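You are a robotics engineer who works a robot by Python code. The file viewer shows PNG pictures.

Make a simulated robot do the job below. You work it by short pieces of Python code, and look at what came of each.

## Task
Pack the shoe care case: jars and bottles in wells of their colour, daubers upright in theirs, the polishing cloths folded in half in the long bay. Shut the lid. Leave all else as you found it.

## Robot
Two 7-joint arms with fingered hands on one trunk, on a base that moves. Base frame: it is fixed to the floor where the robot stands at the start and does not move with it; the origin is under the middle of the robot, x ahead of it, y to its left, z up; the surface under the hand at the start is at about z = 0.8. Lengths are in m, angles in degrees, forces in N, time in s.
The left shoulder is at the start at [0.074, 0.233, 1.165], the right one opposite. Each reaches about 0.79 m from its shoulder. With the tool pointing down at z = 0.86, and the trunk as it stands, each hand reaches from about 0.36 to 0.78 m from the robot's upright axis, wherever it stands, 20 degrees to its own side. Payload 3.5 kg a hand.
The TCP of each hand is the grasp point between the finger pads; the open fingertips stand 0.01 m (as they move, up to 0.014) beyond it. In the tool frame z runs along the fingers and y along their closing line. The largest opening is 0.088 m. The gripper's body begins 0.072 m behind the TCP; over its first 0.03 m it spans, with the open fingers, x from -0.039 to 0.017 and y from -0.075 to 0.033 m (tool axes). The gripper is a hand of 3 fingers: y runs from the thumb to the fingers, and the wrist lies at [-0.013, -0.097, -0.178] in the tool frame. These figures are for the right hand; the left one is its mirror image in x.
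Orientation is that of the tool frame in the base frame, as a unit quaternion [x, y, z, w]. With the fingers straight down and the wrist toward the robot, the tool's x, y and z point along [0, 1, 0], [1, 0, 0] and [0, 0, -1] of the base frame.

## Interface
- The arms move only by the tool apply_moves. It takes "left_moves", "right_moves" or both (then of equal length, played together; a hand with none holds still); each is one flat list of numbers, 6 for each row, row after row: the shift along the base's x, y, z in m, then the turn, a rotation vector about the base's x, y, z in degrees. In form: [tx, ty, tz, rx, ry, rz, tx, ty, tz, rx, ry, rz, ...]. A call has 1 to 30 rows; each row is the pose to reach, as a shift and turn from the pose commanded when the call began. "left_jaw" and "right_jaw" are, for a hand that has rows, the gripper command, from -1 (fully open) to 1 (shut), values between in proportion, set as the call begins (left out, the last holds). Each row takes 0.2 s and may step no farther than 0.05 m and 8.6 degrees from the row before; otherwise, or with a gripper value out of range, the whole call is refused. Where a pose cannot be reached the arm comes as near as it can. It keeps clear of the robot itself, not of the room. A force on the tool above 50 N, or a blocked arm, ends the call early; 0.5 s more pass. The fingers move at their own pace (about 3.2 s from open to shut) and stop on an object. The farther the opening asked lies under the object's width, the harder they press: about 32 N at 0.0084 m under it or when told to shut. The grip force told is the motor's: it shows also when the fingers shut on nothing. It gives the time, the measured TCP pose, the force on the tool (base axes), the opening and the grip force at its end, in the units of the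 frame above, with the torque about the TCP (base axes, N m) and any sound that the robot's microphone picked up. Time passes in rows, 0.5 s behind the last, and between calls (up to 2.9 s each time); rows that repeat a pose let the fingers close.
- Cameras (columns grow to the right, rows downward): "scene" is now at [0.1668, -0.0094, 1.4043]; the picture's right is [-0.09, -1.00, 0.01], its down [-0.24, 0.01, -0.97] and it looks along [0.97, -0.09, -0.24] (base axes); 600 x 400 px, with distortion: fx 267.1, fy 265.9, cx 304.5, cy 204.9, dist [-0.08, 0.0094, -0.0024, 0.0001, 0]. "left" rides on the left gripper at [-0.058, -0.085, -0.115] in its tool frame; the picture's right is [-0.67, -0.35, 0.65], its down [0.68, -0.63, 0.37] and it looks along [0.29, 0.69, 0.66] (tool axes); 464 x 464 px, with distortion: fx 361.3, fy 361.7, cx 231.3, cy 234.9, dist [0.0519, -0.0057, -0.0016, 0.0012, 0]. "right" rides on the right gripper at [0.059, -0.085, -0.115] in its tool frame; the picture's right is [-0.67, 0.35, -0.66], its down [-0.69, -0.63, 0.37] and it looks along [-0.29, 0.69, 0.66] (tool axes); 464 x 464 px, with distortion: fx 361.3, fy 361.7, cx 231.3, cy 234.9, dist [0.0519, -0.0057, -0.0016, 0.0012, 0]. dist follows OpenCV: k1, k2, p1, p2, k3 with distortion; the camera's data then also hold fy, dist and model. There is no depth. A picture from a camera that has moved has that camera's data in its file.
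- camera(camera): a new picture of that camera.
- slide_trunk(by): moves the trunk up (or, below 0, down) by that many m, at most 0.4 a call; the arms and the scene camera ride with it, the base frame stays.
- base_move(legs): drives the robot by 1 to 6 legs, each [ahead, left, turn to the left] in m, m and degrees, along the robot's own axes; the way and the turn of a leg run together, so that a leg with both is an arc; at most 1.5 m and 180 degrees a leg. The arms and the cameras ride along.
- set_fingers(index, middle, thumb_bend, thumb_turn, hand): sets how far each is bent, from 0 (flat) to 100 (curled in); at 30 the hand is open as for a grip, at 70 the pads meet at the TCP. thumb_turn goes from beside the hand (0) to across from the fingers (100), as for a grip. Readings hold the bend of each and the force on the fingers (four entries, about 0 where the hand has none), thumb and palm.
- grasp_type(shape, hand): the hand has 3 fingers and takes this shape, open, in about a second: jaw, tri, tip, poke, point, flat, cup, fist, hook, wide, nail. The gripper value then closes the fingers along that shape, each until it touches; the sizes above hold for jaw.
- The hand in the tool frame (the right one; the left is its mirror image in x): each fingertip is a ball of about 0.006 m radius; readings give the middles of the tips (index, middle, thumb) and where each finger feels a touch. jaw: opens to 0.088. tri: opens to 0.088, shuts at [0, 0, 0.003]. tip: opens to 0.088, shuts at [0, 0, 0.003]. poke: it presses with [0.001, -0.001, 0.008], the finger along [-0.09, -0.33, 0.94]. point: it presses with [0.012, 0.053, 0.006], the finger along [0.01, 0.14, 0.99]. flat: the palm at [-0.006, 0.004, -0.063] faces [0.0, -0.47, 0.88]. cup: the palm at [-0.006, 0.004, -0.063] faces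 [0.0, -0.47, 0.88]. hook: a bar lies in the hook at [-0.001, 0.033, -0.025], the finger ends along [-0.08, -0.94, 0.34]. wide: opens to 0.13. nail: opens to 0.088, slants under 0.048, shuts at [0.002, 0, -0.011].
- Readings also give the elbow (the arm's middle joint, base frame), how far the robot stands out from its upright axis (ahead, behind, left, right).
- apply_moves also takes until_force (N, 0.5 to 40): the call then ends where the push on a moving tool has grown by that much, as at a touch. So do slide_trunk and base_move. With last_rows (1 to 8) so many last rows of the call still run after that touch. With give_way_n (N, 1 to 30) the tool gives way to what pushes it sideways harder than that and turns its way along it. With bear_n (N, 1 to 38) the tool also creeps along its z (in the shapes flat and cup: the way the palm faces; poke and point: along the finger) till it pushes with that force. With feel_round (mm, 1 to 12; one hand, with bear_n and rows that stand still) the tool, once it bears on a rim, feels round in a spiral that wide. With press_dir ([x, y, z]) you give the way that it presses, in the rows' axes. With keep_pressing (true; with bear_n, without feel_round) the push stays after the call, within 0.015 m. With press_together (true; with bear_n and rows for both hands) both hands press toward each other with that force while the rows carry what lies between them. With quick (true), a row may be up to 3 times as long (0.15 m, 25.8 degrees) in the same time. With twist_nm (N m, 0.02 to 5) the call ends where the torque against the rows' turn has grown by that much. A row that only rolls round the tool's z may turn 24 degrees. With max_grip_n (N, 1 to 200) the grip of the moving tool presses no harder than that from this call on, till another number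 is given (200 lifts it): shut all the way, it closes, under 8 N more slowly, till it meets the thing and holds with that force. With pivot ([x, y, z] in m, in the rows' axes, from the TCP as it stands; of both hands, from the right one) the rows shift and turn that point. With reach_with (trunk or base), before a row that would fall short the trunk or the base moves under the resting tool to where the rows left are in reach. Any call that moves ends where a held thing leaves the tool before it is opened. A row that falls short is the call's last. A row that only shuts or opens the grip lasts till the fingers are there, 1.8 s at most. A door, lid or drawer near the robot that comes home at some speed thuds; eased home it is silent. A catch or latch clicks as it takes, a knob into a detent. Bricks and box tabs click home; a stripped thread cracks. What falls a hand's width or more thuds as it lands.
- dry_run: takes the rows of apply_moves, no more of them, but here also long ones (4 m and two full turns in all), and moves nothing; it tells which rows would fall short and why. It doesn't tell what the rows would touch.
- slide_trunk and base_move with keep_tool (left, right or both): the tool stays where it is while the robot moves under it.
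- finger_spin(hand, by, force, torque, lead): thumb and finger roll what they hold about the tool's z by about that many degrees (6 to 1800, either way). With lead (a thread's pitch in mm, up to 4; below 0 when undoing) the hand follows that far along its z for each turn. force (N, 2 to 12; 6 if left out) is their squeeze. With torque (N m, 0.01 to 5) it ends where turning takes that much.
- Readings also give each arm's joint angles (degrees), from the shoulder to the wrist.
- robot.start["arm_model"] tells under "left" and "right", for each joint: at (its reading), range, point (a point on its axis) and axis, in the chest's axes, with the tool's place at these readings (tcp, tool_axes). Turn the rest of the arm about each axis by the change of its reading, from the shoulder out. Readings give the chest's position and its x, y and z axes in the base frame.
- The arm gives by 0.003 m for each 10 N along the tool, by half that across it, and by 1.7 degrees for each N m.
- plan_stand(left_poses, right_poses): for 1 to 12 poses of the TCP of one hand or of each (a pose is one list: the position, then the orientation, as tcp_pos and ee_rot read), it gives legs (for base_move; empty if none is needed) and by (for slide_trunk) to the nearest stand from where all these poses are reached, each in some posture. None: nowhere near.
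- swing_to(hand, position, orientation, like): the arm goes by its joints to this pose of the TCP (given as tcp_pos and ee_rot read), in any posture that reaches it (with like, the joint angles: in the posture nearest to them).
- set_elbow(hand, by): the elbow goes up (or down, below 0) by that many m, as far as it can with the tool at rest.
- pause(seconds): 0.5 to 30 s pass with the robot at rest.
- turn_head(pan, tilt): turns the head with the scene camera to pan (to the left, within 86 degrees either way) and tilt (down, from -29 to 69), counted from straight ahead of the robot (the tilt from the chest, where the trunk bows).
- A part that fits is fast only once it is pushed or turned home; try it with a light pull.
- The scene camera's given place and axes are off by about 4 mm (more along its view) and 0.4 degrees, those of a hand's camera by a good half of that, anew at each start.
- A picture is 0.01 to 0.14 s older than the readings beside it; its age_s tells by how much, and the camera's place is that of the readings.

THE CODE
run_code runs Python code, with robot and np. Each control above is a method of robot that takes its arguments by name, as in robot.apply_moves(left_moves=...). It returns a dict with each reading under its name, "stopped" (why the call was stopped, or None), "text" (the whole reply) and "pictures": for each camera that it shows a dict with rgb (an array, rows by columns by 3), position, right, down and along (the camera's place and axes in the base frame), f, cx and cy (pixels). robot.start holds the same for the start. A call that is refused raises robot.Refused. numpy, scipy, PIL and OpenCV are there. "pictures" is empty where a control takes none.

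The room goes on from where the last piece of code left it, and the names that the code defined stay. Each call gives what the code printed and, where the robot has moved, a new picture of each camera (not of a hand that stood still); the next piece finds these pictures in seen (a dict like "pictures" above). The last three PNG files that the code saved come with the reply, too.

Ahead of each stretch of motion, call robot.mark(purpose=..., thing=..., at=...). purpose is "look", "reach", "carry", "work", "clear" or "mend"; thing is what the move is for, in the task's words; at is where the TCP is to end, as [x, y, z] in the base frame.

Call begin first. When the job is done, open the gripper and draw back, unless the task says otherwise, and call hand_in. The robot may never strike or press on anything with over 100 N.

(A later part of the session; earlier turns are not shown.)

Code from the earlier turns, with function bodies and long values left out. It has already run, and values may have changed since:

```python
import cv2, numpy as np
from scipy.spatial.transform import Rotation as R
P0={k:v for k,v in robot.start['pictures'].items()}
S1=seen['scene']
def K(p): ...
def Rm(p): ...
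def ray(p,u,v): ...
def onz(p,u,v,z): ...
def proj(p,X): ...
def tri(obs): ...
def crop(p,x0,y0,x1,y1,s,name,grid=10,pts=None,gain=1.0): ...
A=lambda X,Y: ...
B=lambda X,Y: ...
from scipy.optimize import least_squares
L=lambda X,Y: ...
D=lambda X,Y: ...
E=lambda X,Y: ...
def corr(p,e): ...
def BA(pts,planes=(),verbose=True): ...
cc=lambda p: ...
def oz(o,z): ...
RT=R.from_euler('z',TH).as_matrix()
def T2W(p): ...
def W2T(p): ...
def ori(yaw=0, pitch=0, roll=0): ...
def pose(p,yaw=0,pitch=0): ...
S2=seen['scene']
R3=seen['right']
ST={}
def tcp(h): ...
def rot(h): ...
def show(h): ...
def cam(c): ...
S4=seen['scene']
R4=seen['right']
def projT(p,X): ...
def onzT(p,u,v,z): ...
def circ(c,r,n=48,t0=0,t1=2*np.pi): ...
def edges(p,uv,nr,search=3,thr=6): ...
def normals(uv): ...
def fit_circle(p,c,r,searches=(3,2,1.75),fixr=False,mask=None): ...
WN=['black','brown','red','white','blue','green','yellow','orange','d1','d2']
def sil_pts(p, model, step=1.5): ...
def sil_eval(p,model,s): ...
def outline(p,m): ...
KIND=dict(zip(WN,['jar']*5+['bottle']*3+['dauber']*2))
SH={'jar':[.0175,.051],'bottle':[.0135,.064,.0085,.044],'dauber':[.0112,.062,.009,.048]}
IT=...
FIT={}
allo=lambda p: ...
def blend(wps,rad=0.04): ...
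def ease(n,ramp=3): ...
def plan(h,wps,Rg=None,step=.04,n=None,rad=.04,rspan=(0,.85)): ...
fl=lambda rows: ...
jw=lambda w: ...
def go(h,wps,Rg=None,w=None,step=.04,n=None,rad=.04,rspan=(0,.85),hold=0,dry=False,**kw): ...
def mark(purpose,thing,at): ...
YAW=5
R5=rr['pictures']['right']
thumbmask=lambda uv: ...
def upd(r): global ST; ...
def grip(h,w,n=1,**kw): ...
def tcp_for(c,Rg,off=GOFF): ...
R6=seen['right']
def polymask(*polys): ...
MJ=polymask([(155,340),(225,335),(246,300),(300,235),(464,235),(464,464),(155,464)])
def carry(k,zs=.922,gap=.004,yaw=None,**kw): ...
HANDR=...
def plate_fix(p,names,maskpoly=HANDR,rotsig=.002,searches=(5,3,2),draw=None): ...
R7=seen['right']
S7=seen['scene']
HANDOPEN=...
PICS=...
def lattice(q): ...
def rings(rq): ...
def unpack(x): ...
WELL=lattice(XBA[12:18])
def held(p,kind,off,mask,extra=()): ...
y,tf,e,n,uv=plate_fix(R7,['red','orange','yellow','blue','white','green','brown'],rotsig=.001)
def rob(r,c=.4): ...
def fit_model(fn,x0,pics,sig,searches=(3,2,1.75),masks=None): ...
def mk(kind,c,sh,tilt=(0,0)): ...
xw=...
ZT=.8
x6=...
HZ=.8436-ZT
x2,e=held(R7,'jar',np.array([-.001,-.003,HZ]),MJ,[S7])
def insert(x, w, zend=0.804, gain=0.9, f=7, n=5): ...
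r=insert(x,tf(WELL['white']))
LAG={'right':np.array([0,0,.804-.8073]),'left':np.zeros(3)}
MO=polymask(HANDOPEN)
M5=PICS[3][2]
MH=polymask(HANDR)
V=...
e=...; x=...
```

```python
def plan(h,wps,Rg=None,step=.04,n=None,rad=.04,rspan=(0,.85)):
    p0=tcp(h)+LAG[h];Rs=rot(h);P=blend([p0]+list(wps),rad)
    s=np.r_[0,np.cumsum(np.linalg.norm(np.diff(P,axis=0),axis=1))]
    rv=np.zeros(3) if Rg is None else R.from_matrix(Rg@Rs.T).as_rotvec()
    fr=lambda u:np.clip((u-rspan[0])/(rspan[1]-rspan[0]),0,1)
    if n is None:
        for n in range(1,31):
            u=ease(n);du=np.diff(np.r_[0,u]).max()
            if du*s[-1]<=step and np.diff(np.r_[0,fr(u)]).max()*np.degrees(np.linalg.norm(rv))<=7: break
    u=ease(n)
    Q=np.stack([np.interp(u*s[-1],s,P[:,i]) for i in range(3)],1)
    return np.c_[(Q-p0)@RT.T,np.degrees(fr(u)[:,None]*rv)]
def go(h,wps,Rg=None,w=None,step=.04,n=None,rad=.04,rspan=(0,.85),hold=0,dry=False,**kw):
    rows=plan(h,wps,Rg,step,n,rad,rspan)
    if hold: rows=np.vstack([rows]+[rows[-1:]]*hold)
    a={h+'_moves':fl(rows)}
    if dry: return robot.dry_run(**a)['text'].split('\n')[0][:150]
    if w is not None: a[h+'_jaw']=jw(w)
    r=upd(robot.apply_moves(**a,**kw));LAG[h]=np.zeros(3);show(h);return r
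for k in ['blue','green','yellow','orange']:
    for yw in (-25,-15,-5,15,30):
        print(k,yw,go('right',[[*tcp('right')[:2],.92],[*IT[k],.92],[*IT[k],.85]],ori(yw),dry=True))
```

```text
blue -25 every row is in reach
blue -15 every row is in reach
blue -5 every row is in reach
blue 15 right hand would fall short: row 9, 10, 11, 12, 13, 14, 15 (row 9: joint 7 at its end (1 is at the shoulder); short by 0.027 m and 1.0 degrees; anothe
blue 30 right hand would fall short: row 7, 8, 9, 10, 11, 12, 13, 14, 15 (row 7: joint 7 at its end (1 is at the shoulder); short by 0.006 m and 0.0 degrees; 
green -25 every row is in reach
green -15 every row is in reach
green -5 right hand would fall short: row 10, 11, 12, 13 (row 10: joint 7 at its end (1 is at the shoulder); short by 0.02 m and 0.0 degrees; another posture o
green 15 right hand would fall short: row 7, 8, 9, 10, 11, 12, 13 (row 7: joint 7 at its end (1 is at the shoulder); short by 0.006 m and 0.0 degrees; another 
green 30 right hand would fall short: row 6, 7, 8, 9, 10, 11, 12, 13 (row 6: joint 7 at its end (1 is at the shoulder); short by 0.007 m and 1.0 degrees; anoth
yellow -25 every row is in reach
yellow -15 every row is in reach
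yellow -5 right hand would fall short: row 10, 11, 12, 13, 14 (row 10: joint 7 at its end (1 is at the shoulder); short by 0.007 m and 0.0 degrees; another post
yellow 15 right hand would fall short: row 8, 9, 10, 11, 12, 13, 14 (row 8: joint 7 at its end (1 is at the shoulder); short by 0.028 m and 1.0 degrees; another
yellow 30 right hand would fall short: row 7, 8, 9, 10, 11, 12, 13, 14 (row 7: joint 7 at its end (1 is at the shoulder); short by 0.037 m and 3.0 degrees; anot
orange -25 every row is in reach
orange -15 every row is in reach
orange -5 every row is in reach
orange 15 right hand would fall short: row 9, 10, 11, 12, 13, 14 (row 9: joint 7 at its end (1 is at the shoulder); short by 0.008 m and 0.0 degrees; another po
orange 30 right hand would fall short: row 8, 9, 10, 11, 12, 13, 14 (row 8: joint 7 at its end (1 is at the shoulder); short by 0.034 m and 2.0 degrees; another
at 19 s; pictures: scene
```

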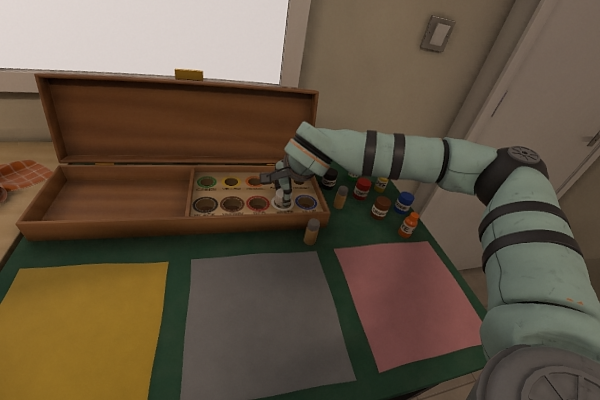

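```python
GOFF=np.array([-.0015,-.003,0])
NAME={k:k+' jar' for k in WN[:5]};NAME.update({k:k+' bottle' for k in WN[5:8]});NAME.update({'d1':'dauber','d2':'dauber'})
def release(k,w=.058):
    mark('clear',NAME[k],tcp('right'))
    return grip('right',w)
def pick(k,yaw,z=.8435,w=.058,zs=.905,force=12,close=True):
    global HZ
    Rg=ori(yaw);p=tcp('right');g=tcp_for([*IT[k],z],Rg,GOFF)
    wps=[[p[0],p[1],zs+.01],[g[0],g[1],zs+.015],g]
    d=go('right',wps,Rg,rad=[.025,.025],dry=True,rspan=(.1,.8))
    if 'every row' not in d: raise RuntimeError(d)
    mark('reach',NAME[k],g)
    r=go('right',wps,Rg,w=w,rad=[.025,.025],step=.035,rspan=(.1,.8))
    err=tcp('right')-g;print('reach err',err)
    if r['stopped'] or np.abs(err).max()>.004 or max(r['right_finger forces'])>1: raise RuntimeError('check before closing')
    if close:
        r=grip('right',0,max_grip_n=force);HZ=tcp('right')[2]-ZT
def carry(k,yaw=5,zs=None,gap=.005):
    Rg=ori(yaw);p=tcp('right');off=np.array([GOFF[0],GOFF[1]-.0008,HZ])
    g=tcp_for(WELL[k]+[0,0,gap],Rg,off)
    zs=zs or .885+HZ
    wps=[[p[0],p[1],zs+.005],[g[0],g[1],zs+.005],g]
    d=go('right',wps,Rg,rad=[.025,.025],dry=True,rspan=(.2,.85))
    if 'every row' not in d: raise RuntimeError(d)
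    mark('carry',NAME[k],g-[0,0,.022+gap])
    r=go('right',wps,Rg,rad=[.025,.025],step=.035,rspan=(.2,.85));print(r['right_fingertips'])
PLACED=['white']
def measure(k,mask=None,free=None):
    p=cam('right');kd=KIND[k]
    x,e=held(p,kd,np.array([GOFF[0],GOFF[1]-.0008,HZ]),mask or MJ)
    names=[n for n in WN if n not in PLACED]
    y,tf,e2,n,uv=plate_fix(p,names,rotsig=.001,searches=(4,3,2))
    w=tf(WELL[k]);print('held',x[:3],np.degrees(x[3:]),round(e,2),'plate',y[:3],round(e2,2),n,'err',w-x[:3])
    crop(p,60,210,300,430,4,'a.png',gain=1.3,pts=np.vstack([uv,outline(p,mk(kd,x[:3],SH[kd],x[3:]))]))
    return x,w
release('white')
pick('brown',-5)
carry('brown')
x,w=measure('brown')
```

```text
right T [0.8223 0.0669 0.8515] rv [-2.3 -0.3  4.7] F [-0.6  0.8  1.4] w 0.0597 g 0.0 ff [0.1, 0.1, 0.0, 0.0, 0.1, 0.0] q [90.4, 83.3, -76.4, 106.3, -142.1, 77.1, -131.8] elb [ 0.5729 -0.1893  1.0799] t 21.4
[[0.0049, 0.0352, 0.0046], [-0.0107, 0.0342, 0.0038], [0.0007, -0.0365, 0.003]]
right T [ 0.7943 -0.1838  0.8429] rv [-0.1 -0.1 -4.5] F [-2.1 -1.2 -0.5] w 0.0597 g 0.0 ff [0.0, 0.0, 0.0, 0.0, 0.0, 0.0] q [77.1, 115.6, -82.8, 104.9, -115.6, 42.8, -140.6] elb [ 0.4424 -0.279   1.132 ] t 24.6
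reach err [-0.0007 -0.0014 -0.0006]
right T [ 0.7942 -0.1838  0.8435] rv [-0.1 -0.1 -4.5] F [-2.1 -1.3 -0.4] w 0.0281 g 11.8 ff [7.9, 4.2, 0.0, 0.0, 11.6, 0.1] q [77.1, 115.6, -82.8, 104.9, -115.6, 42.8, -140.6] elb [ 0.4424 -0.279   1.132 ] t 26.7
[[0.0048, 0.0189, 0.0042], [-0.0084, 0.0174, 0.0042], [-0.0006, -0.0251, 0.003]]
right T [0.8219 0.1805 0.8782] rv [-0.1  0.1  4.5] F [-2.5 -0.2  1.5] w 0.0289 g 11.5 ff [7.6, 4.1, 0.0, 0.1, 11.4, 0.0] q [98.2, 66.4, -75.6, 97.7, -145.7, 88.8, -130.5] elb [ 0.6151 -0.1067  1.076 ] t 30.9
[[0.0045, 0.0184, 0.0027], [-0.0095, 0.0178, 0.0036], [-0.0006, -0.0251, 0.003]]
held [0.818  0.1807 0.8347] [-0.2302  0.0917] 0.15 plate [0.0003 0.0004 0.0003] 0.14 436 err [-0.     -0.0021 -0.0046]
at 31 s; pictures: scene, right, a.png
```

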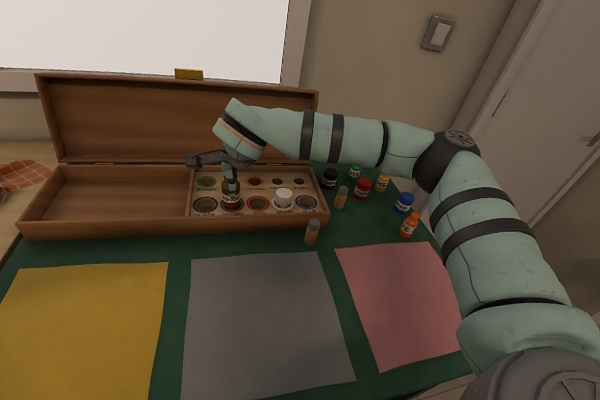

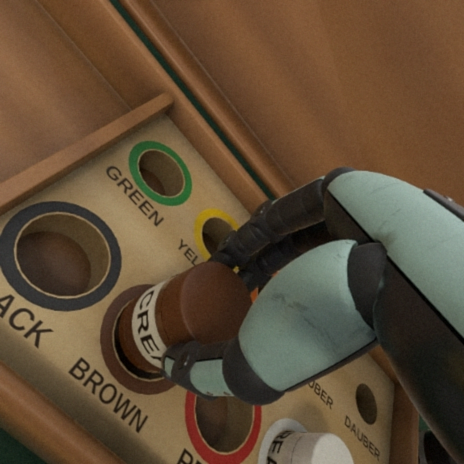

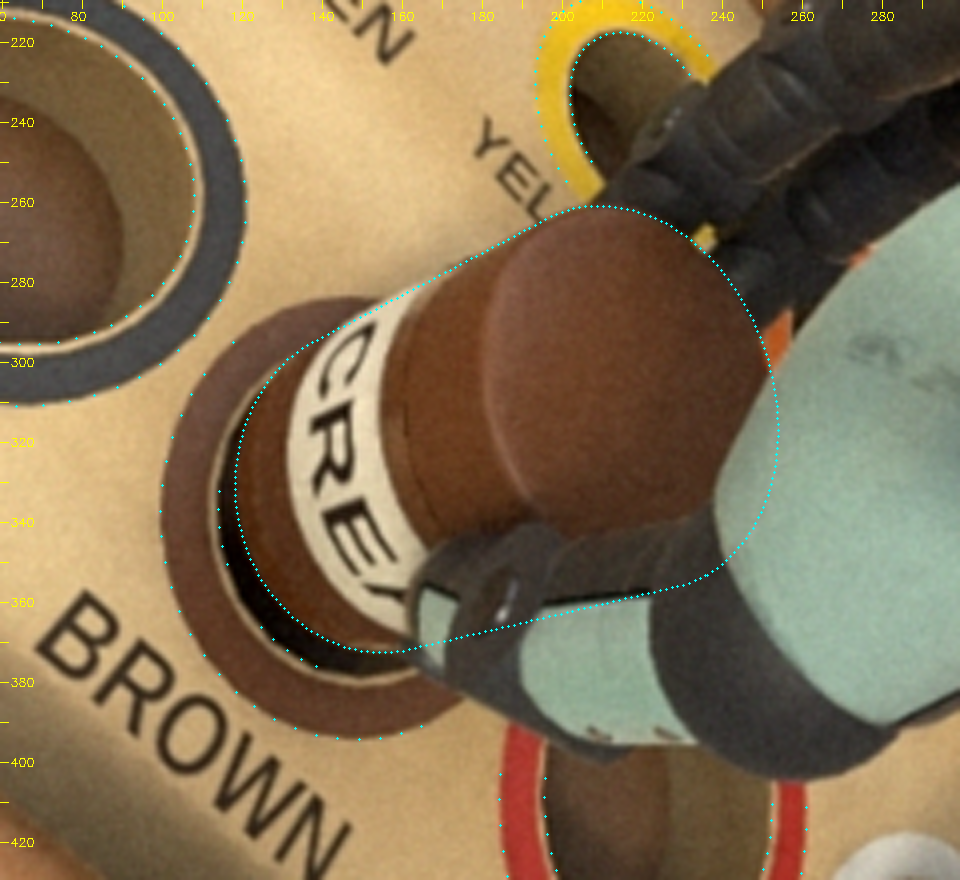

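```python
def insert(k,x,w,zend=.805,gain=.9,f=7,n=4):
    p0=tcp('right');foot=x[:3];rv=-gain*np.array([x[3],x[4],0]);M=R.from_rotvec(rv).as_matrix()
    rows=[];z1=max(min(foot[2],w[2]+.0025),w[2]+.001)
    for z in [z1,z1-.001]+list(np.linspace(z1-.001,zend,n+1)[1:]):
        ft=np.array([w[0],w[1],z]);p=ft+M@(p0-foot)
        rows.append(np.r_[RT@(p-p0),np.degrees(RT@rv)])
    r=upd(robot.apply_moves(right_moves=fl(rows),until_force=f));show('right');fz=tcp('right')[2]-(p0-foot)[2];print('foot z',fz,r['right_fingertips'])
    LAG['right']=np.zeros(3) if r['stopped'] else p-tcp('right')
    if fz>.8105: raise RuntimeError('not seated')
    PLACED.append(k)
insert('brown',x,w)
release('brown')
GOFF=np.array([-.001,-.003,0])
pick('red',-10)
carry('red')
x,w=measure('red')
```

```text
right T [0.8211 0.1783 0.8507] rv [-0.2 -0.   4.5] F [-1.9 -1.7  5.7] w 0.0289 g 11.8 ff [7.9, 4.5, 0.1, 0.1, 12.3, 0.0] q [95.1, 65.8, -76.2, 98.0, -147.8, 86.0, -127.6] elb [ 0.6154 -0.1076  1.063 ] t 32.7
foot z 0.8072072305809563 [[0.0045, 0.0184, 0.0027], [-0.0102, 0.0188, 0.0032], [-0.0006, -0.0251, 0.003]]
right T [0.8213 0.1787 0.85  ] rv [-0.1  0.1  4.5] F [-2.3 -1.   0.3] w 0.0597 g 0.1 ff [0.0, 0.0, 0.1, 0.0, 0.0, 0.0] q [95.1, 65.7, -76.3, 98.0, -147.7, 86.1, -127.6] elb [ 0.6154 -0.1076  1.063 ] t 34.5
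[[0.005, 0.0347, 0.0043], [-0.0099, 0.034, 0.0043], [0.0, -0.036, 0.003]]
right T [ 0.8728 -0.1635  0.8436] rv [ 0.4 -0.  -9.7] F [-1.4 -0.9  1.1] w 0.0597 g 0.0 ff [0.0, 0.0, 0.0, 0.0, 0.0, 0.0] q [76.1, 100.3, -74.2, 86.8, -117.9, 53.4, -144.9] elb [ 0.5074 -0.253   1.095 ] t 38.3
reach err [-0.0002 -0.0004  0.0001]
right T [ 0.8727 -0.1635  0.8439] rv [ 0.4 -0.  -9.7] F [-1.9 -0.9  1.7] w 0.0293 g 12.2 ff [6.9, 4.7, 0.0, 0.0, 11.4, 0.0] q [76.1, 100.4, -74.2, 86.8, -117.9, 53.4, -144.9] elb [ 0.5074 -0.253   1.095 ] t 40.3
[[0.005, 0.0189, 0.0032], [-0.0097, 0.0182, 0.0038], [0.0005, -0.0256, 0.0019]]
right T [0.821  0.122  0.8791] rv [-0.1 -0.2  4.7] F [-1.6  0.2  0.7] w 0.0281 g 11.7 ff [6.4, 5.0, 0.0, 0.0, 11.2, 0.1] q [93.8, 76.3, -73.0, 103.6, -143.4, 84.7, -132.5] elb [ 0.5936 -0.1567  1.079 ] t 43.9
[[0.0048, 0.0177, 0.0024], [-0.0081, 0.0174, 0.0045], [-0.0005, -0.0266, 0.003]]
held [0.8158 0.1217 0.8352] [0.3869 0.8042] 0.24 plate [0.0004 0.0004 0.0002] 0.15 400 err [ 0.0023 -0.0002 -0.0051]
at 44 s; pictures: scene, right, a.png
```

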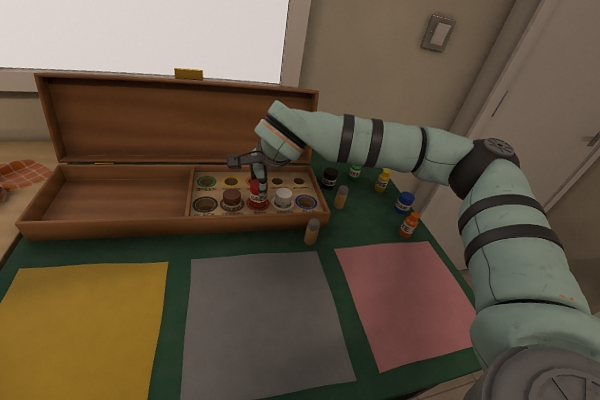

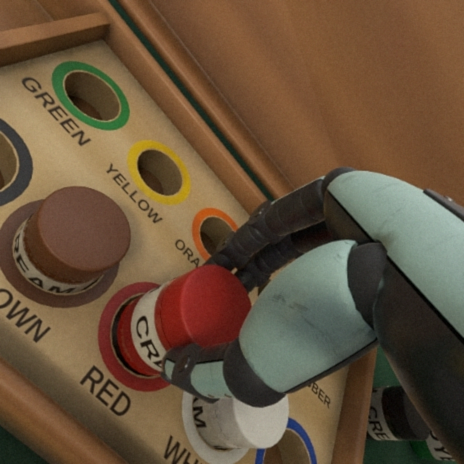

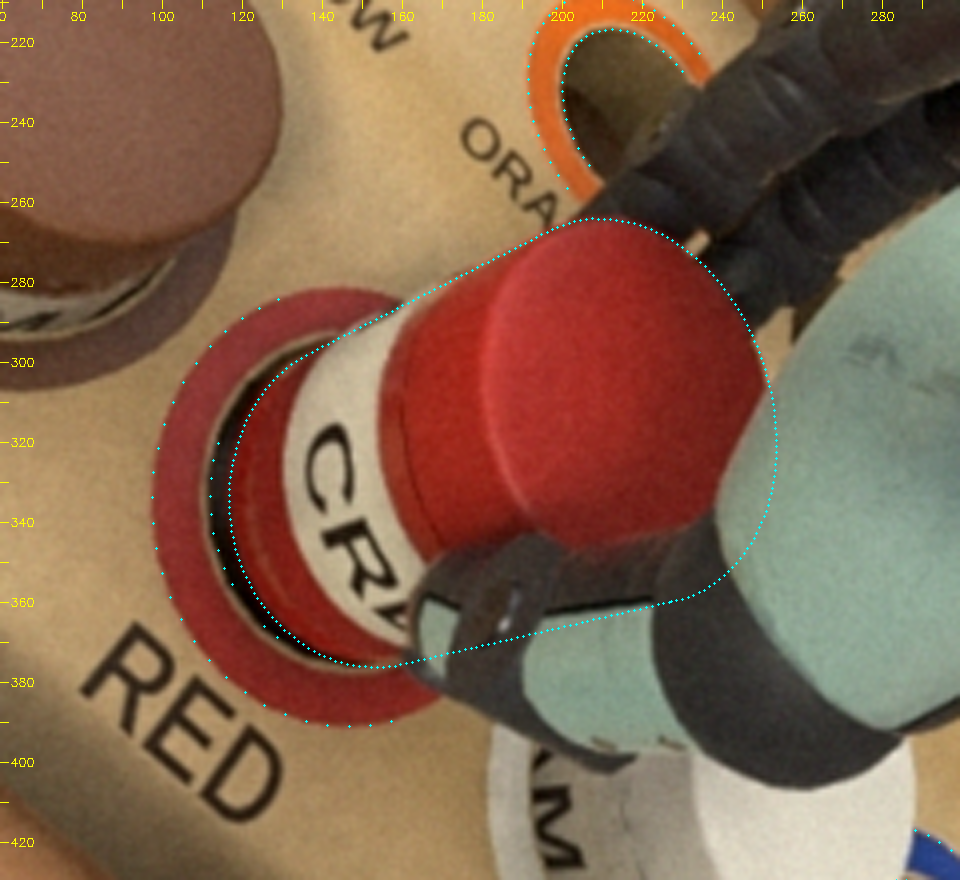

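```python
def pick(k,yaw,z=.8435,w=.058,zs=.905,force=12,close=True,via=None):
    global HZ
    Rg=ori(yaw);p=tcp('right');g=tcp_for([*IT[k],z],Rg,GOFF)
    wps=[[p[0]-(.01 if p[0]>.87 else 0),p[1],zs+.01]]+([[*via,zs+.015]] if via else [])+[[g[0],g[1],zs+.015],g]
    d=go('right',wps,Rg,rad=.025,dry=True,rspan=(.1,.8))
    if 'every row' not in d: raise RuntimeError(d)
    mark('reach',NAME[k],g)
    r=go('right',wps,Rg,w=w,rad=.025,step=.035,rspan=(.1,.8))
    err=tcp('right')-g;print('reach err',err)
    if r['stopped'] or np.abs(err).max()>.004 or max(r['right_finger forces'])>1: raise RuntimeError('check before closing')
    if close:
        r=grip('right',0,max_grip_n=force);HZ=tcp('right')[2]-ZT
def carry(k,yaw=5,zs=None,gap=.005,via=None,well=None):
    Rg=ori(yaw);p=tcp('right');off=np.array([GOFF[0],GOFF[1]-.0008,HZ])
    g=tcp_for(WELL[well or k]+[0,0,gap],Rg,off)
    zs=zs or .885+HZ
    wps=[[p[0],p[1],zs+.005]]+([[*v,zs+.005] for v in via] if via else [])+[[g[0],g[1],zs+.005],g]
    d=go('right',wps,Rg,rad=.025,dry=True,rspan=(.2,.85))
    if 'every row' not in d: raise RuntimeError(d)
    mark('carry',NAME[k],g-[0,0,.022+gap])
    r=go('right',wps,Rg,rad=.025,step=.035,rspan=(.2,.85));print(r['right_fingertips'])
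insert('red',x,w)
release('red')
pick('black',-8,via=[.875,-.06])
carry('black',via=[[.875,-.05]])
x,w=measure('black')
```

```text
right T [0.823  0.1225 0.8514] rv [-0.3 -1.   4.7] F [-1.  -0.6  5.6] w 0.0285 g 11.6 ff [6.7, 5.8, 0.0, 0.1, 11.9, 0.1] q [90.7, 75.0, -73.8, 103.5, -146.6, 81.8, -129.1] elb [ 0.596  -0.1547  1.066 ] t 45.8
foot z 0.8074898516633712 [[0.0048, 0.0177, 0.0024], [-0.0081, 0.0174, 0.0045], [-0.001, -0.0264, 0.0022]]
right T [0.8232 0.1227 0.8515] rv [-0.3 -0.9  4.7] F [-2.  -0.4  0.5] w 0.0593 g 0.1 ff [0.0, 0.0, 0.0, 0.0, 0.0, 0.0] q [90.8, 75.0, -73.8, 103.6, -146.6, 82.0, -129.2] elb [ 0.596  -0.1547  1.066 ] t 48.0
[[0.0049, 0.0354, 0.0046], [-0.0088, 0.0347, 0.0022], [0.0001, -0.0358, 0.0028]]
right T [ 0.9198 -0.0822  0.843 ] rv [-0.3 -0.1 -7.9] F [ 0.4 -1.6  2.1] w 0.0589 g 0.1 ff [0.0, 0.0, 0.0, 0.1, 0.0, 0.1] q [81.4, 85.6, -70.9, 77.6, -127.4, 63.7, -146.4] elb [ 0.5622 -0.2062  1.065 ] t 51.3
reach err [-0.0001 -0.0003 -0.0005]
right T [ 0.9197 -0.0822  0.8433] rv [-0.3 -0.1 -7.9] F [ 0.2 -1.4  2.3] w 0.0312 g 8.2 ff [4.4, 2.5, 0.0, 0.0, 7.3, 0.1] q [81.4, 85.6, -70.9, 77.6, -127.4, 63.8, -146.4] elb [ 0.5622 -0.2062  1.065 ] t 53.4
[[0.0051, 0.0201, 0.0027], [-0.0098, 0.02, 0.0021], [0.0009, -0.0235, 0.0027]]
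right T [0.821  0.2363 0.8782] rv [ 0.  -0.2  5.2] F [-0.6  0.8  0.7] w 0.0304 g 11.5 ff [6.5, 4.6, 0.1, 0.0, 10.8, 0.0] q [100.6, 57.1, -76.0, 90.9, -147.8, 91.2, -130.2] elb [ 0.6265 -0.0583  1.071 ] t 57.9
[[0.0049, 0.0197, 0.0029], [-0.0089, 0.02, 0.0027], [-0.0004, -0.0248, 0.0023]]
held [0.8163 0.235  0.8349] [-0.2875  3.2817] 0.3 plate [0.0003 0.0003 0.0004] 0.11 199 err [ 0.0016  0.0005 -0.0047]
at 58 s; pictures: scene, right, a.png
```

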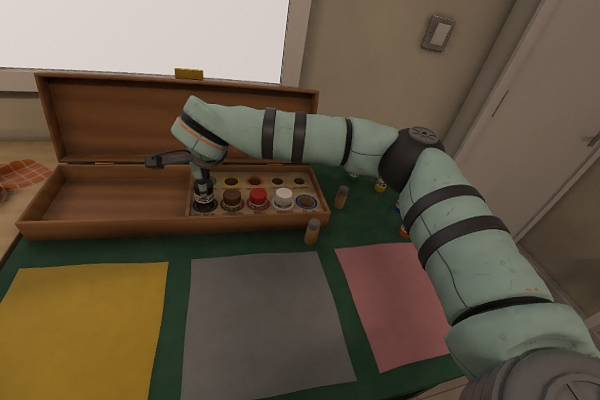

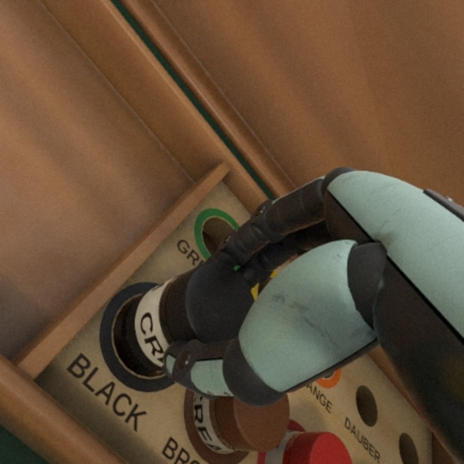

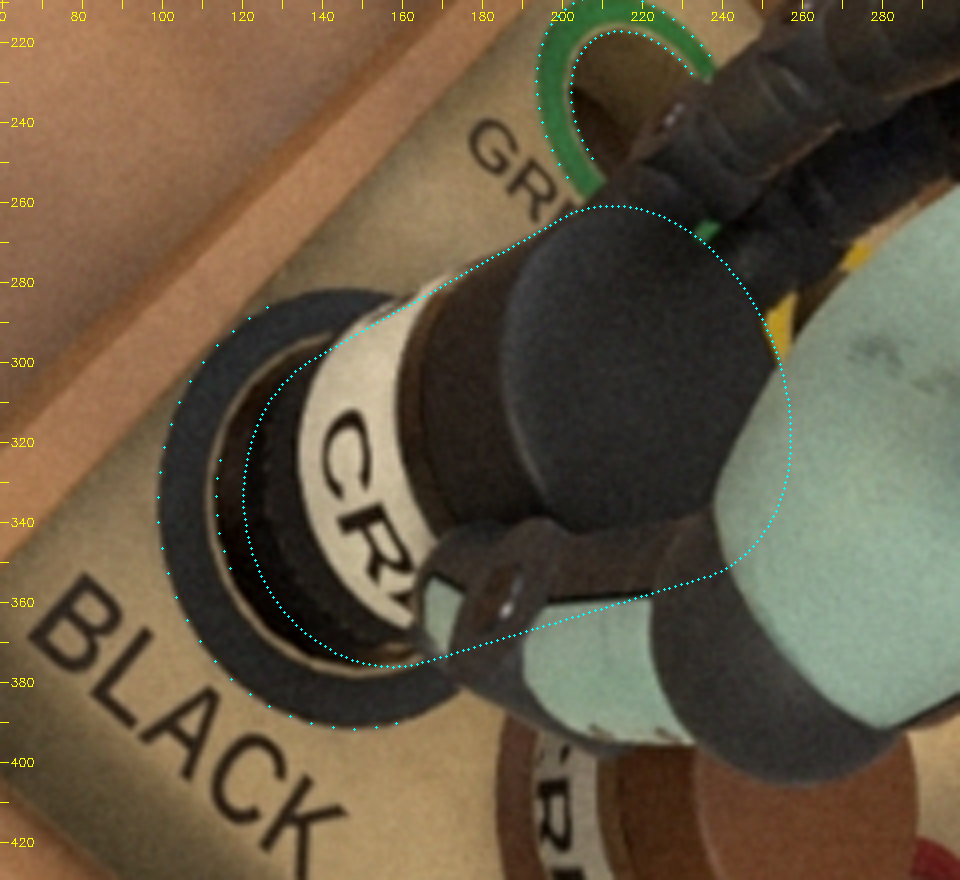

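```python
p=seen['right'];p['cam']='right';RB=p
Rb=RT.T@ori(4.5);Rn=RT.T@rot('right')
footb=tcp('right')+Rn@Rb.T@(np.array([.818,.1807,.8347])-[.8219,.1805,.8782])
for z in np.arange(.008,.036,.002):
    uv=projT(p,circ(footb+[0,0,z],.0192,180));print(round(z,3),uv[:,0].min().round(1),end=' | ')
print()
def label_fit(p,x0,kind,zs,r,mask):
    x=np.array(x0,float);x0=x.copy()
    def P(y):
        M=R.from_rotvec([y[3],y[4],0]).as_matrix()
        return np.vstack([circ([0,0,z],r,120)@M.T+y[:3] for z in zs])
    c=W2T(p['position']);nn=np.vstack([circ([0,0,0],1,120)]*len(zs))
    for s in (5,3,2):
        X=P(x);uv=projT(p,X);nr=np.vstack([normals(uv[i*120:i*120+120]) for i in range(len(zs))])
        d=c-X;d[:,2]=0;d/=np.linalg.norm(d,axis=1)[:,None]
        e,ok=edges(p,uv,nr,s,thr=25);ok&=((d*nn).sum(1)>.3)&mask(uv)
        m=mk(kind,x[:3],SH[kind],x[3:]);sp=sil_pts(p,m);u=sil_eval(p,m,sp);e2,ok2=edges(p,u,sp[:,4:6],s,thr=20);ok2&=mask(u)&(u[:,0]>150)
        sp=sp[ok2];e2=e2[ok2]
        f=lambda y:np.r_[rob(np.r_[((projT(p,P(y))-e)*nr).sum(1)[ok],((sil_eval(p,mk(kind,y[:3],SH[kind],y[3:]),sp)-e2)*sp[:,4:6]).sum(1)],.5),(y-x0)/[.01,.01,.00005,.03,.03]]
        so=least_squares(f,x,x_scale=.001);x=so.x
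    return x,np.median(abs(so.fun)),np.vstack([projT(p,P(x))[ok],outline(p,mk(kind,x[:3],SH[kind],x[3:]))])
zz=np.arange(.004,.04,.0002);um=np.array([projT(p,circ(footb+[0,0,z],.0192,180))[:,0].min() for z in zz])
ZL=[np.interp(131.3,um,zz),np.interp(154.5,um,zz)];print(ZL)
x,e,uv=label_fit(p,[.8175,.2355,.8349,0,0],'jar',ZL,.0192,MJ);print(x,np.degrees(x[3:]),e,w-x[:3])
crop(p,90,240,270,400,6,'a.png',gain=2.2,pts=uv)
```

```text
0.008 124.7 | 0.01 126.8 | 0.012 129.0 | 0.014 131.2 | 0.016 133.5 | 0.018 135.8 | 0.02 138.1 | 0.022 140.4 | 0.024 142.8 | 0.026 145.3 | 0.028 147.8 | 0.03 150.3 | 0.032 152.9 | 0.034 155.5 | 
[np.float64(0.014064230971059005), np.float64(0.03325494882655157)]
[0.8182 0.2361 0.8349 0.0168 0.0038] [0.9621 0.2156] 0.13746032328427013 [-0.0003 -0.0007 -0.0047]
at 58 s; pictures: a.png
```

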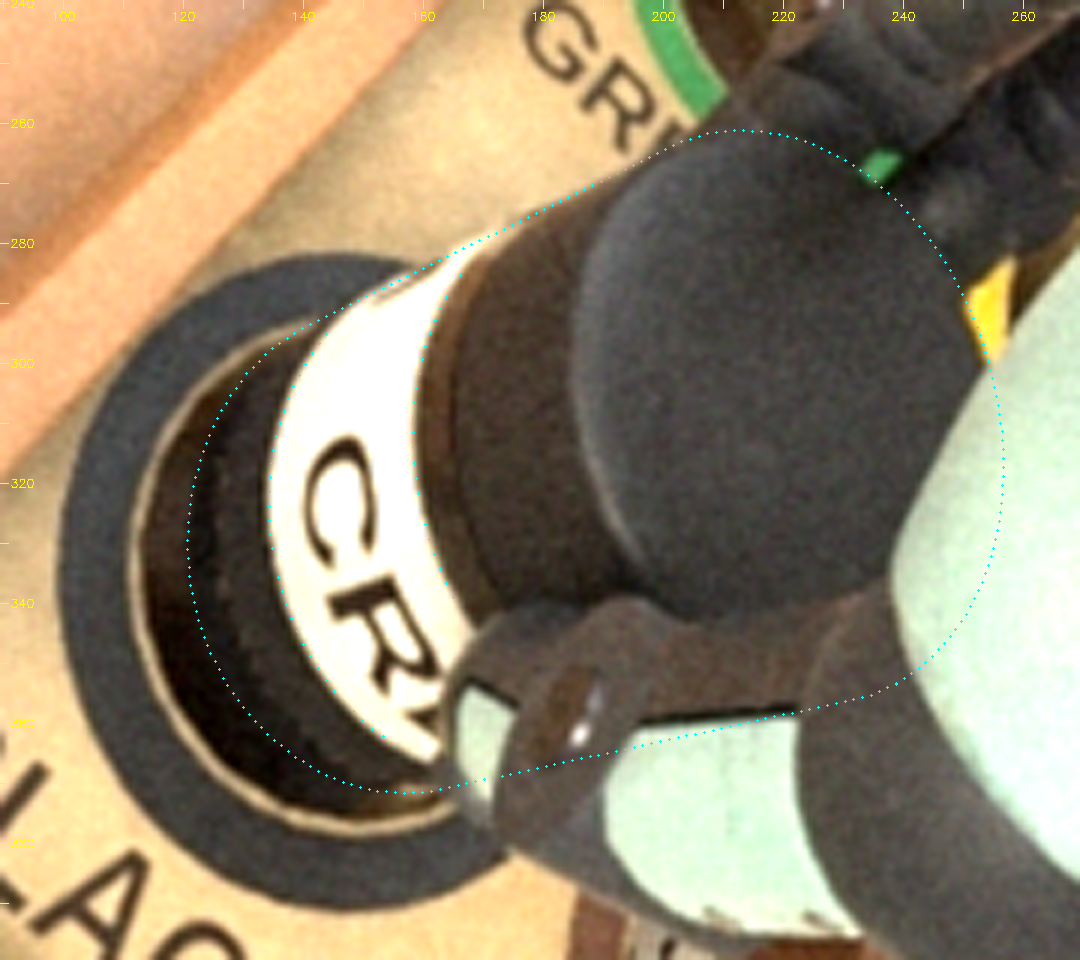

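```python
insert('black',x,w)
release('black')
pick('blue',-14)
carry('blue')
x1,w=measure('blue')
p=cam('right')
x,e,uv=label_fit(p,x1,'jar',ZL,.0192,MJ);print(x,np.degrees(x[3:]),e,w-x[:3])
```

```text
right T [0.8205 0.2363 0.8506] rv [-0.9 -0.3  5.2] F [-2.4  2.2  7.2] w 0.0312 g 11.5 ff [5.5, 3.3, 0.0, 0.1, 8.6, 0.0] q [98.3, 55.7, -77.4, 90.6, -149.9, 89.4, -127.9] elb [ 0.6282 -0.0545  1.058 ] t 59.9
foot z 0.8072986411408197 [[0.0052, 0.0212, 0.0021], [-0.0089, 0.02, 0.0027], [0.0008, -0.0236, 0.002]]
right T [0.8203 0.2358 0.851 ] rv [-0.9 -0.2  5.2] F [-2.4  1.   2.8] w 0.0589 g 0.0 ff [0.0, 0.0, 0.0, 0.0, 0.1, 0.0] q [98.5, 55.9, -77.4, 90.9, -149.8, 89.6, -128.0] elb [ 0.6286 -0.0554  1.059 ] t 62.1
[[0.005, 0.035, 0.0032], [-0.0094, 0.0342, 0.0027], [0.0012, -0.0356, 0.0032]]
right T [ 0.8118 -0.2631  0.8433] rv [ -0.2   0.1 -13.9] F [-0.9 -0.4  1.2] w 0.0589 g 0.0 ff [0.0, 0.1, 0.0, 0.0, 0.0, 0.0] q [74.9, 115.0, -84.6, 91.8, -105.9, 40.9, -147.1] elb [ 0.4455 -0.2789  1.13  ] t 67.4
reach err [ 0.0006 -0.     -0.0002]
right T [ 0.8118 -0.2631  0.8431] rv [ -0.1   0.2 -13.9] F [-1.2 -0.3  1.2] w 0.0308 g 12.0 ff [7.4, 3.8, 0.0, 0.0, 11.2, 0.0] q [74.9, 115.0, -84.6, 91.8, -105.9, 40.9, -147.1] elb [ 0.4455 -0.2789  1.129 ] t 69.3
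[[0.0046, 0.0197, 0.0031], [-0.0086, 0.0196, 0.0029], [0.0008, -0.0235, 0.0021]]
right T [0.8212 0.009  0.878 ] rv [0.6 0.  4.9] F [-0.6  0.2  1. ] w 0.0304 g 12.0 ff [7.5, 4.1, 0.0, 0.1, 11.8, 0.0] q [85.3, 94.1, -70.1, 107.6, -132.1, 70.3, -138.4] elb [ 0.5348 -0.2296  1.095 ] t 72.8
[[0.004, 0.0181, 0.0026], [-0.0106, 0.0191, 0.0034], [0.0008, -0.0235, 0.0021]]
held [0.8135 0.0103 0.8349] [3.9733 6.5351] 0.32 plate [0.0002 0.0005 0.    ] 0.13 290 err [ 0.0046 -0.0027 -0.005 ]
[0.8176 0.0086 0.8349 0.0238 0.0088] [1.3632 0.5016] 0.196459657296588 [ 0.0005 -0.0009 -0.005 ]
at 73 s; pictures: scene, right, a.png
```

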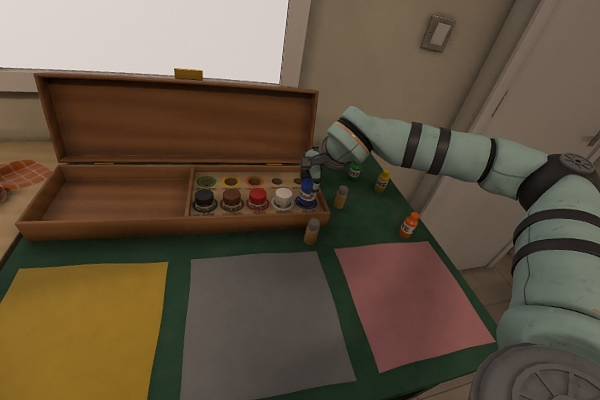

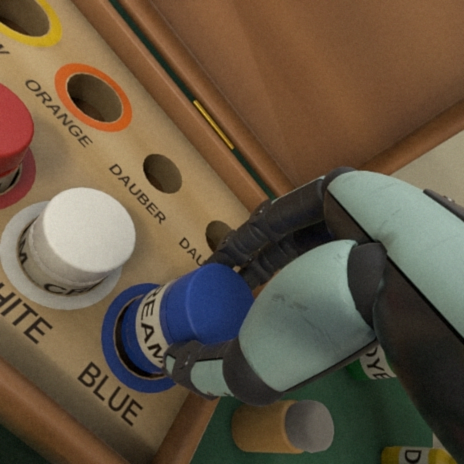

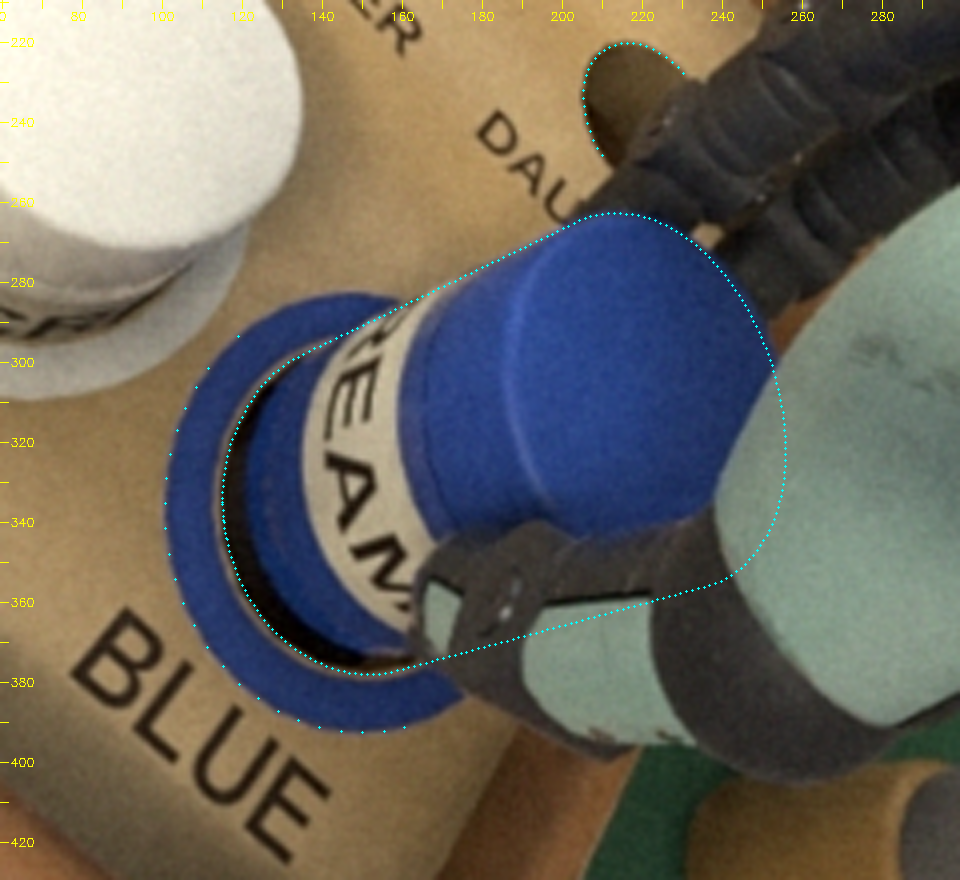

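```python
insert('blue',x,w)
release('blue',.052)
SH['bottle']=[.0151,.0637,.0103,.0428,.0015]
pick('green',-20,z=.8585,w=.046,zs=.915,force=10,via=[.87,-.09])
```

```text
STOPPED: stopped in row 6 (right hand): the force on the tool changed by as much as was asked; the commanded pose now lies on the row's line, as far along as the tool got
right T [0.8214 0.0088 0.8512] rv [-0.9 -0.3  4.7] F [0.8 2.2 2.5] w 0.0293 g 12.2 ff [7.5, 4.6, 0.0, 0.1, 11.9, 0.1] q [82.7, 92.4, -71.3, 107.8, -136.4, 68.9, -135.0] elb [ 0.54   -0.2265  1.085 ] t 75.1
foot z 0.8080927086872457 [[0.0061, 0.0184, 0.0033], [-0.0089, 0.0183, 0.0028], [0.001, -0.0248, 0.0031]]
right T [0.8215 0.0087 0.8509] rv [-0.9 -0.3  4.7] F [0.5 2.3 1.5] w 0.0526 g 0.1 ff [0.0, 0.0, 0.1, 0.0, 0.0, 0.0] q [82.6, 92.4, -71.3, 107.8, -136.5, 68.8, -134.9] elb [ 0.54   -0.2265  1.085 ] t 76.5
[[0.0063, 0.0316, 0.0041], [-0.0093, 0.0306, 0.0022], [0.0, -0.0341, 0.0032]]
right T [ 0.9578 -0.1743  0.8576] rv [ -0.2  -0.1 -19.8] F [-0.  -0.2 -0.2] w 0.046 g 0.2 ff [0.0, 0.0, 0.0, 0.0, 0.1, 0.0] q [81.4, 81.6, -68.1, 55.1, -123.3, 65.4, -156.4] elb [ 0.574  -0.1921  1.056 ] t 79.8
reach err [ 0.0002 -0.0002 -0.0009]
right T [ 0.958  -0.1745  0.858 ] rv [ -0.2  -0.1 -19.8] F [ 0.1 -0.4  0.4] w 0.0144 g 7.3 ff [4.2, 2.9, 0.0, 0.0, 6.6, 0.1] q [81.4, 81.6, -68.1, 55.0, -123.4, 65.4, -156.5] elb [ 0.574  -0.1921  1.056 ] t 82.1
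[[0.0045, 0.012, 0.0024], [-0.0096, 0.0118, 0.0026], [-0.0006, -0.013, 0.0027]]
at 82 s; pictures: scene, right
```

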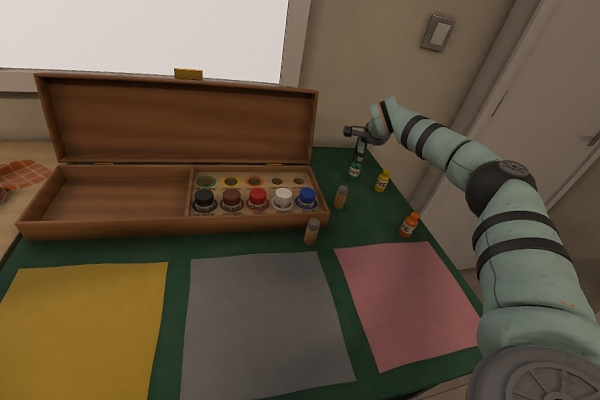

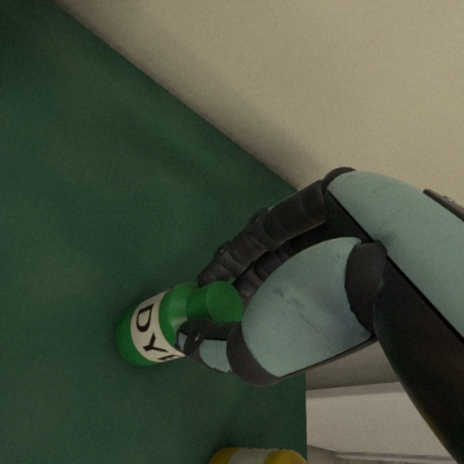

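```python
p=seen['right'];p['cam']='right';RG0=p
MB=polymask([(172,325),(200,315),(240,318),(250,290),(300,235),(464,235),(464,464),(172,464)])
c=np.r_[IT['green']+[.002,0],ZT]
x,e=fit_model(lambda y:mk('bottle',y[:3],y[5:],y[3:5]),[*c,0,0,*SH['bottle']],[p],[.01,.01,.00005,.02,.02,.0005,.001,.001,.002,.0005],searches=(6,4,3,2),masks=[MB]);print(x,np.degrees(x[3:5]),e)
print('in tool',rot('right').T@RT@(x[:3]-tcp('right')),ST.get('right_touch'))
crop(p,100,255,270,390,7,'a.png',gain=2,pts=outline(p,mk('bottle',x[:3],x[5:],x[3:5])))
```

```text
[ 0.9567 -0.1744  0.8     0.0211  0.0047  0.0156  0.0649  0.0104  0.0441
  0.0013] [1.2109 0.2701] 0.19223155108408274
in tool [-0.0002 -0.0013  0.058 ] [[0.0031, 0.0089, 0.0027], [-0.0055, 0.0103, 0.0075], [0.0002, -0.0101, 0.0026]]
at 82 s; pictures: a.png
```

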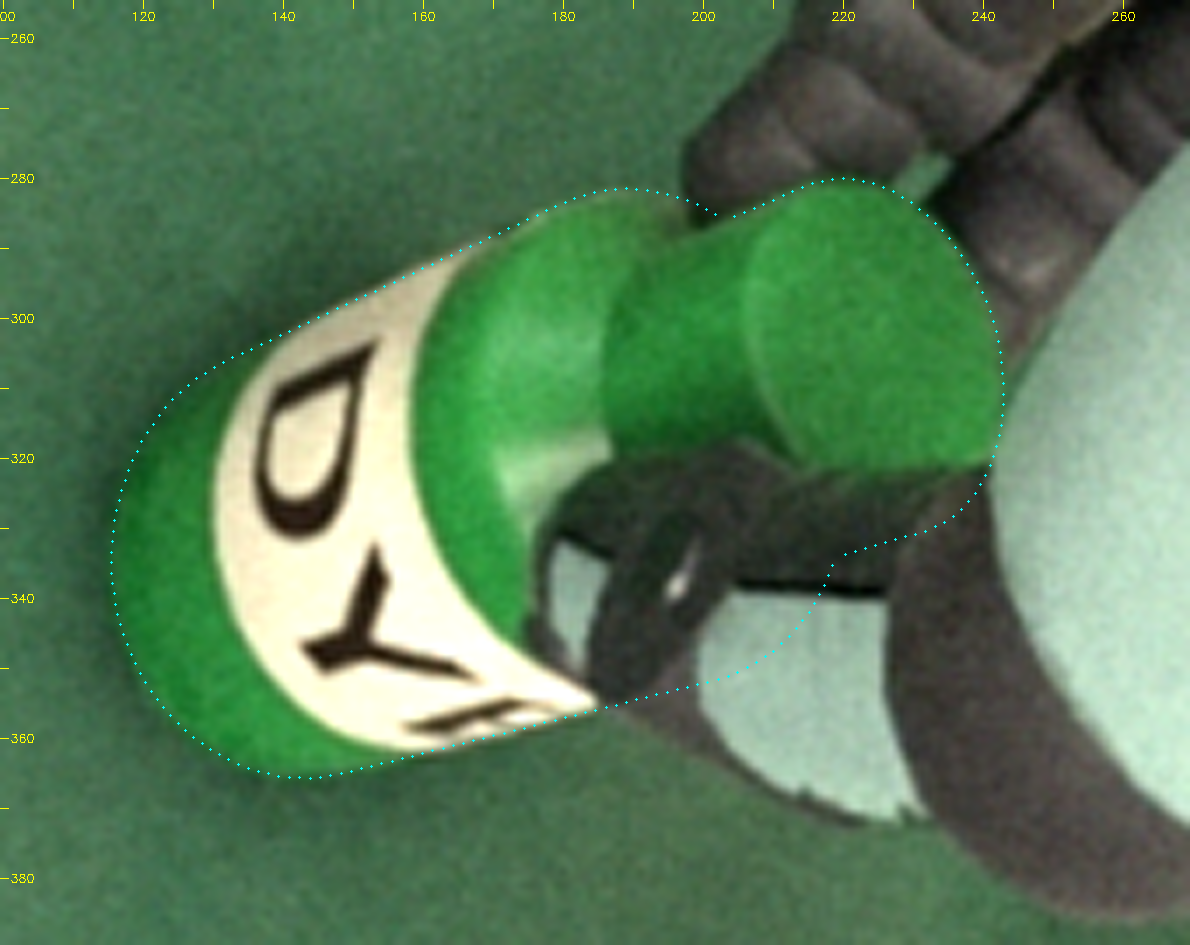

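```python
xg=x[:5].copy();SH['bottle']=[.0153,.0645,.0103,.0437,.0013]
Mg=R.from_rotvec([xg[3],xg[4],0]).as_matrix()
zz=np.arange(.004,.045,.0002);um=np.array([projT(p,circ([0,0,z],.0154,180)@Mg.T+xg[:3])[:,0].min() for z in zz])
ZLB=[np.interp(130.0,um,zz),np.interp(158.0,um,zz)];print(ZLB)
x,e,uv=label_fit(p,xg,'bottle',ZLB,.0154,MB);print(x,np.degrees(x[3:]),e)
GOFF=np.array([-.0005,-.0008,0])
carry('green',yaw=3,via=[[.875,-.09],[.875,.17]])
def measure2(k,mask,zl,rl,well=None):
    p=cam('right');kd=KIND[k];c=tcp('right')+RT.T@rot('right')@np.array([GOFF[0],GOFF[1]-.0005,HZ])
    x0,e0=held(p,kd,np.array([GOFF[0],GOFF[1]-.0005,HZ]),mask)
    x,e,uv1=label_fit(p,[*c,0,0],kd,zl,rl,mask);x,e,uv1=label_fit(p,x,kd,zl,rl,mask)
    names=[n for n in WN if n not in PLACED]
    y,tf,e2,n,uv=plate_fix(p,names,maskpoly=[(112,318),(135,295),(195,272),(215,248),(262,200),(330,165),(464,190),(464,464),(380,350),(280,390),(215,385),(150,375),(118,355)],rotsig=.001,searches=(4,3,2))
    w=tf(WELL[well or k]);print('outline',x0[:3],np.degrees(x0[3:]),round(e0,2));print('label',x[:3],np.degrees(x[3:]),round(e,2),'plate',y[:3],round(e2,2),n,'err',w-x[:3])
    crop(p,80,240,280,410,5,'a.png',gain=1.4,pts=np.vstack([uv,uv1]))
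    return x,w,x0,p
x,w,x0,RG1=measure2('green',MB,ZLB,.0154)
```

```text
[np.float64(0.015226454728769243), np.float64(0.038982762787411813)]
[ 0.9566 -0.1745  0.8     0.0165  0.0126] [0.9431 0.7223] 0.12240557178592784
right T [0.9003 0.2368 0.8929] rv [0.  0.  2.6] F [ 0.8 -1.1  1.5] w 0.0129 g 10.0 ff [6.8, 3.3, 0.1, 0.0, 9.2, 0.1] q [102.1, 48.8, -74.0, 65.5, -142.8, 85.2, -142.5] elb [ 0.6303 -0.0151  1.067 ] t 87.0
[[0.005, 0.0124, 0.0034], [-0.0093, 0.0119, 0.0029], [0.0009, -0.0135, 0.0025]]
outline [0.8963 0.2391 0.8349] [3.6298 3.721 ] 0.28
label [0.8978 0.2391 0.8349] [3.3341 1.7669] 0.14 plate [0.0005 0.0004 0.0004] 0.16 184 err [ 0.0022 -0.0033 -0.0046]
at 87 s; pictures: scene, right, a.png
```

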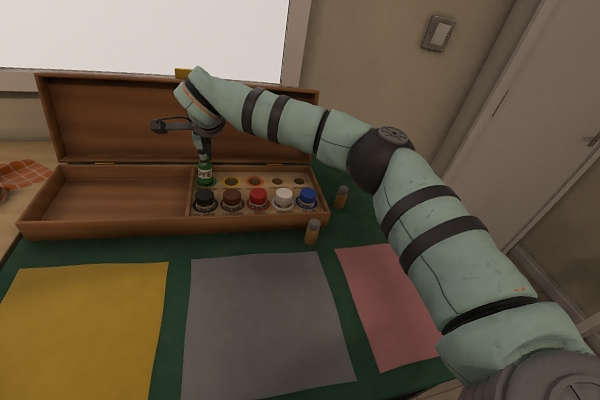

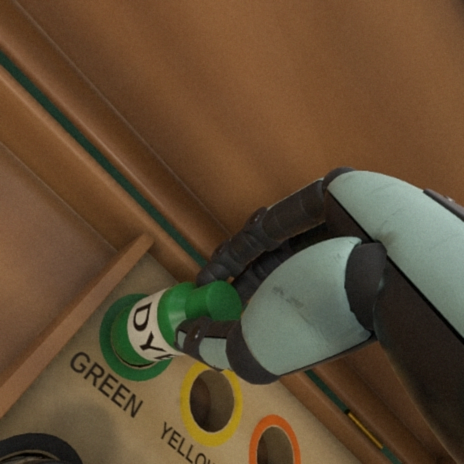

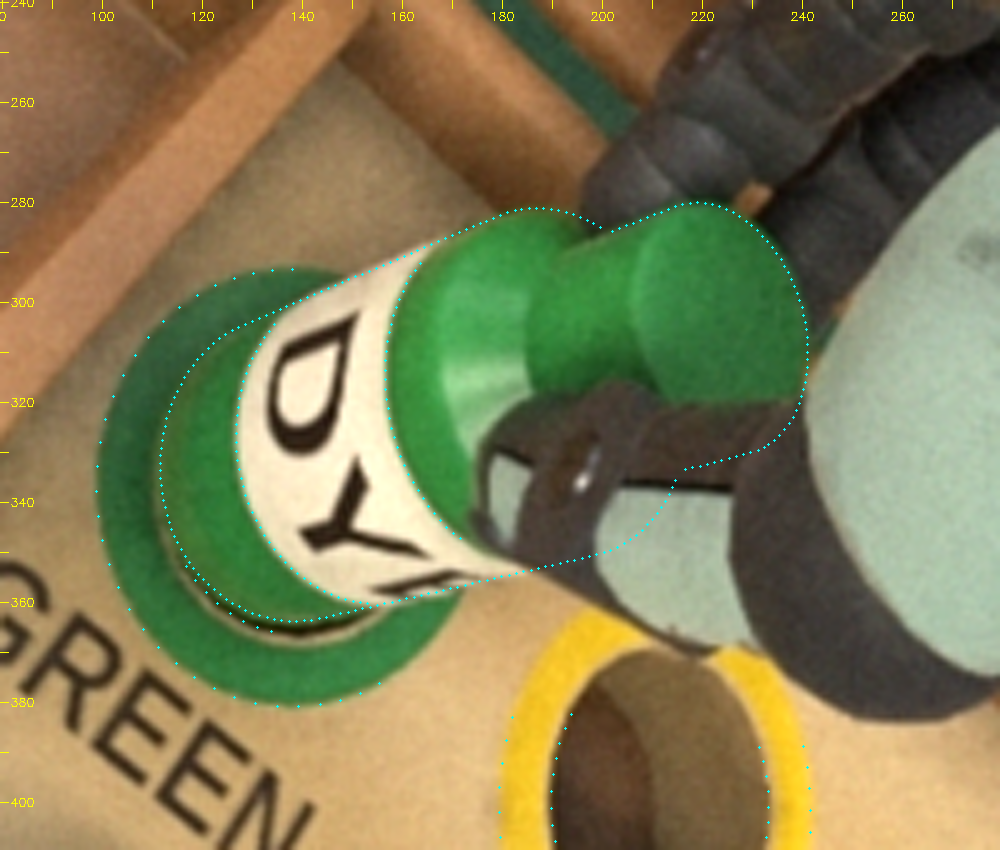

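```python
def debias(x):
    y=x.copy();b=np.radians([.7,.5]);y[3:]-=b;y[0]+=.027*b[1];y[1]-=.027*b[0];return y
insert('green',debias(x),w,gain=1.0)
```

```text
right T [0.9009 0.2364 0.8659] rv [-2.7 -1.2  3.1] F [-0.9 -1.4  7.4] w 0.0133 g 9.9 ff [6.5, 6.4, 0.0, 0.0, 10.3, 0.0] q [101.6, 47.5, -78.5, 65.3, -143.4, 82.2, -139.5] elb [ 0.6309 -0.0085  1.06  ] t 89.0
foot z 0.8079046271293187 [[0.005, 0.0124, 0.0034], [-0.0093, 0.0119, 0.0029], [-0.001, -0.0147, 0.0031]]
at 89 s; pictures: scene, right
```

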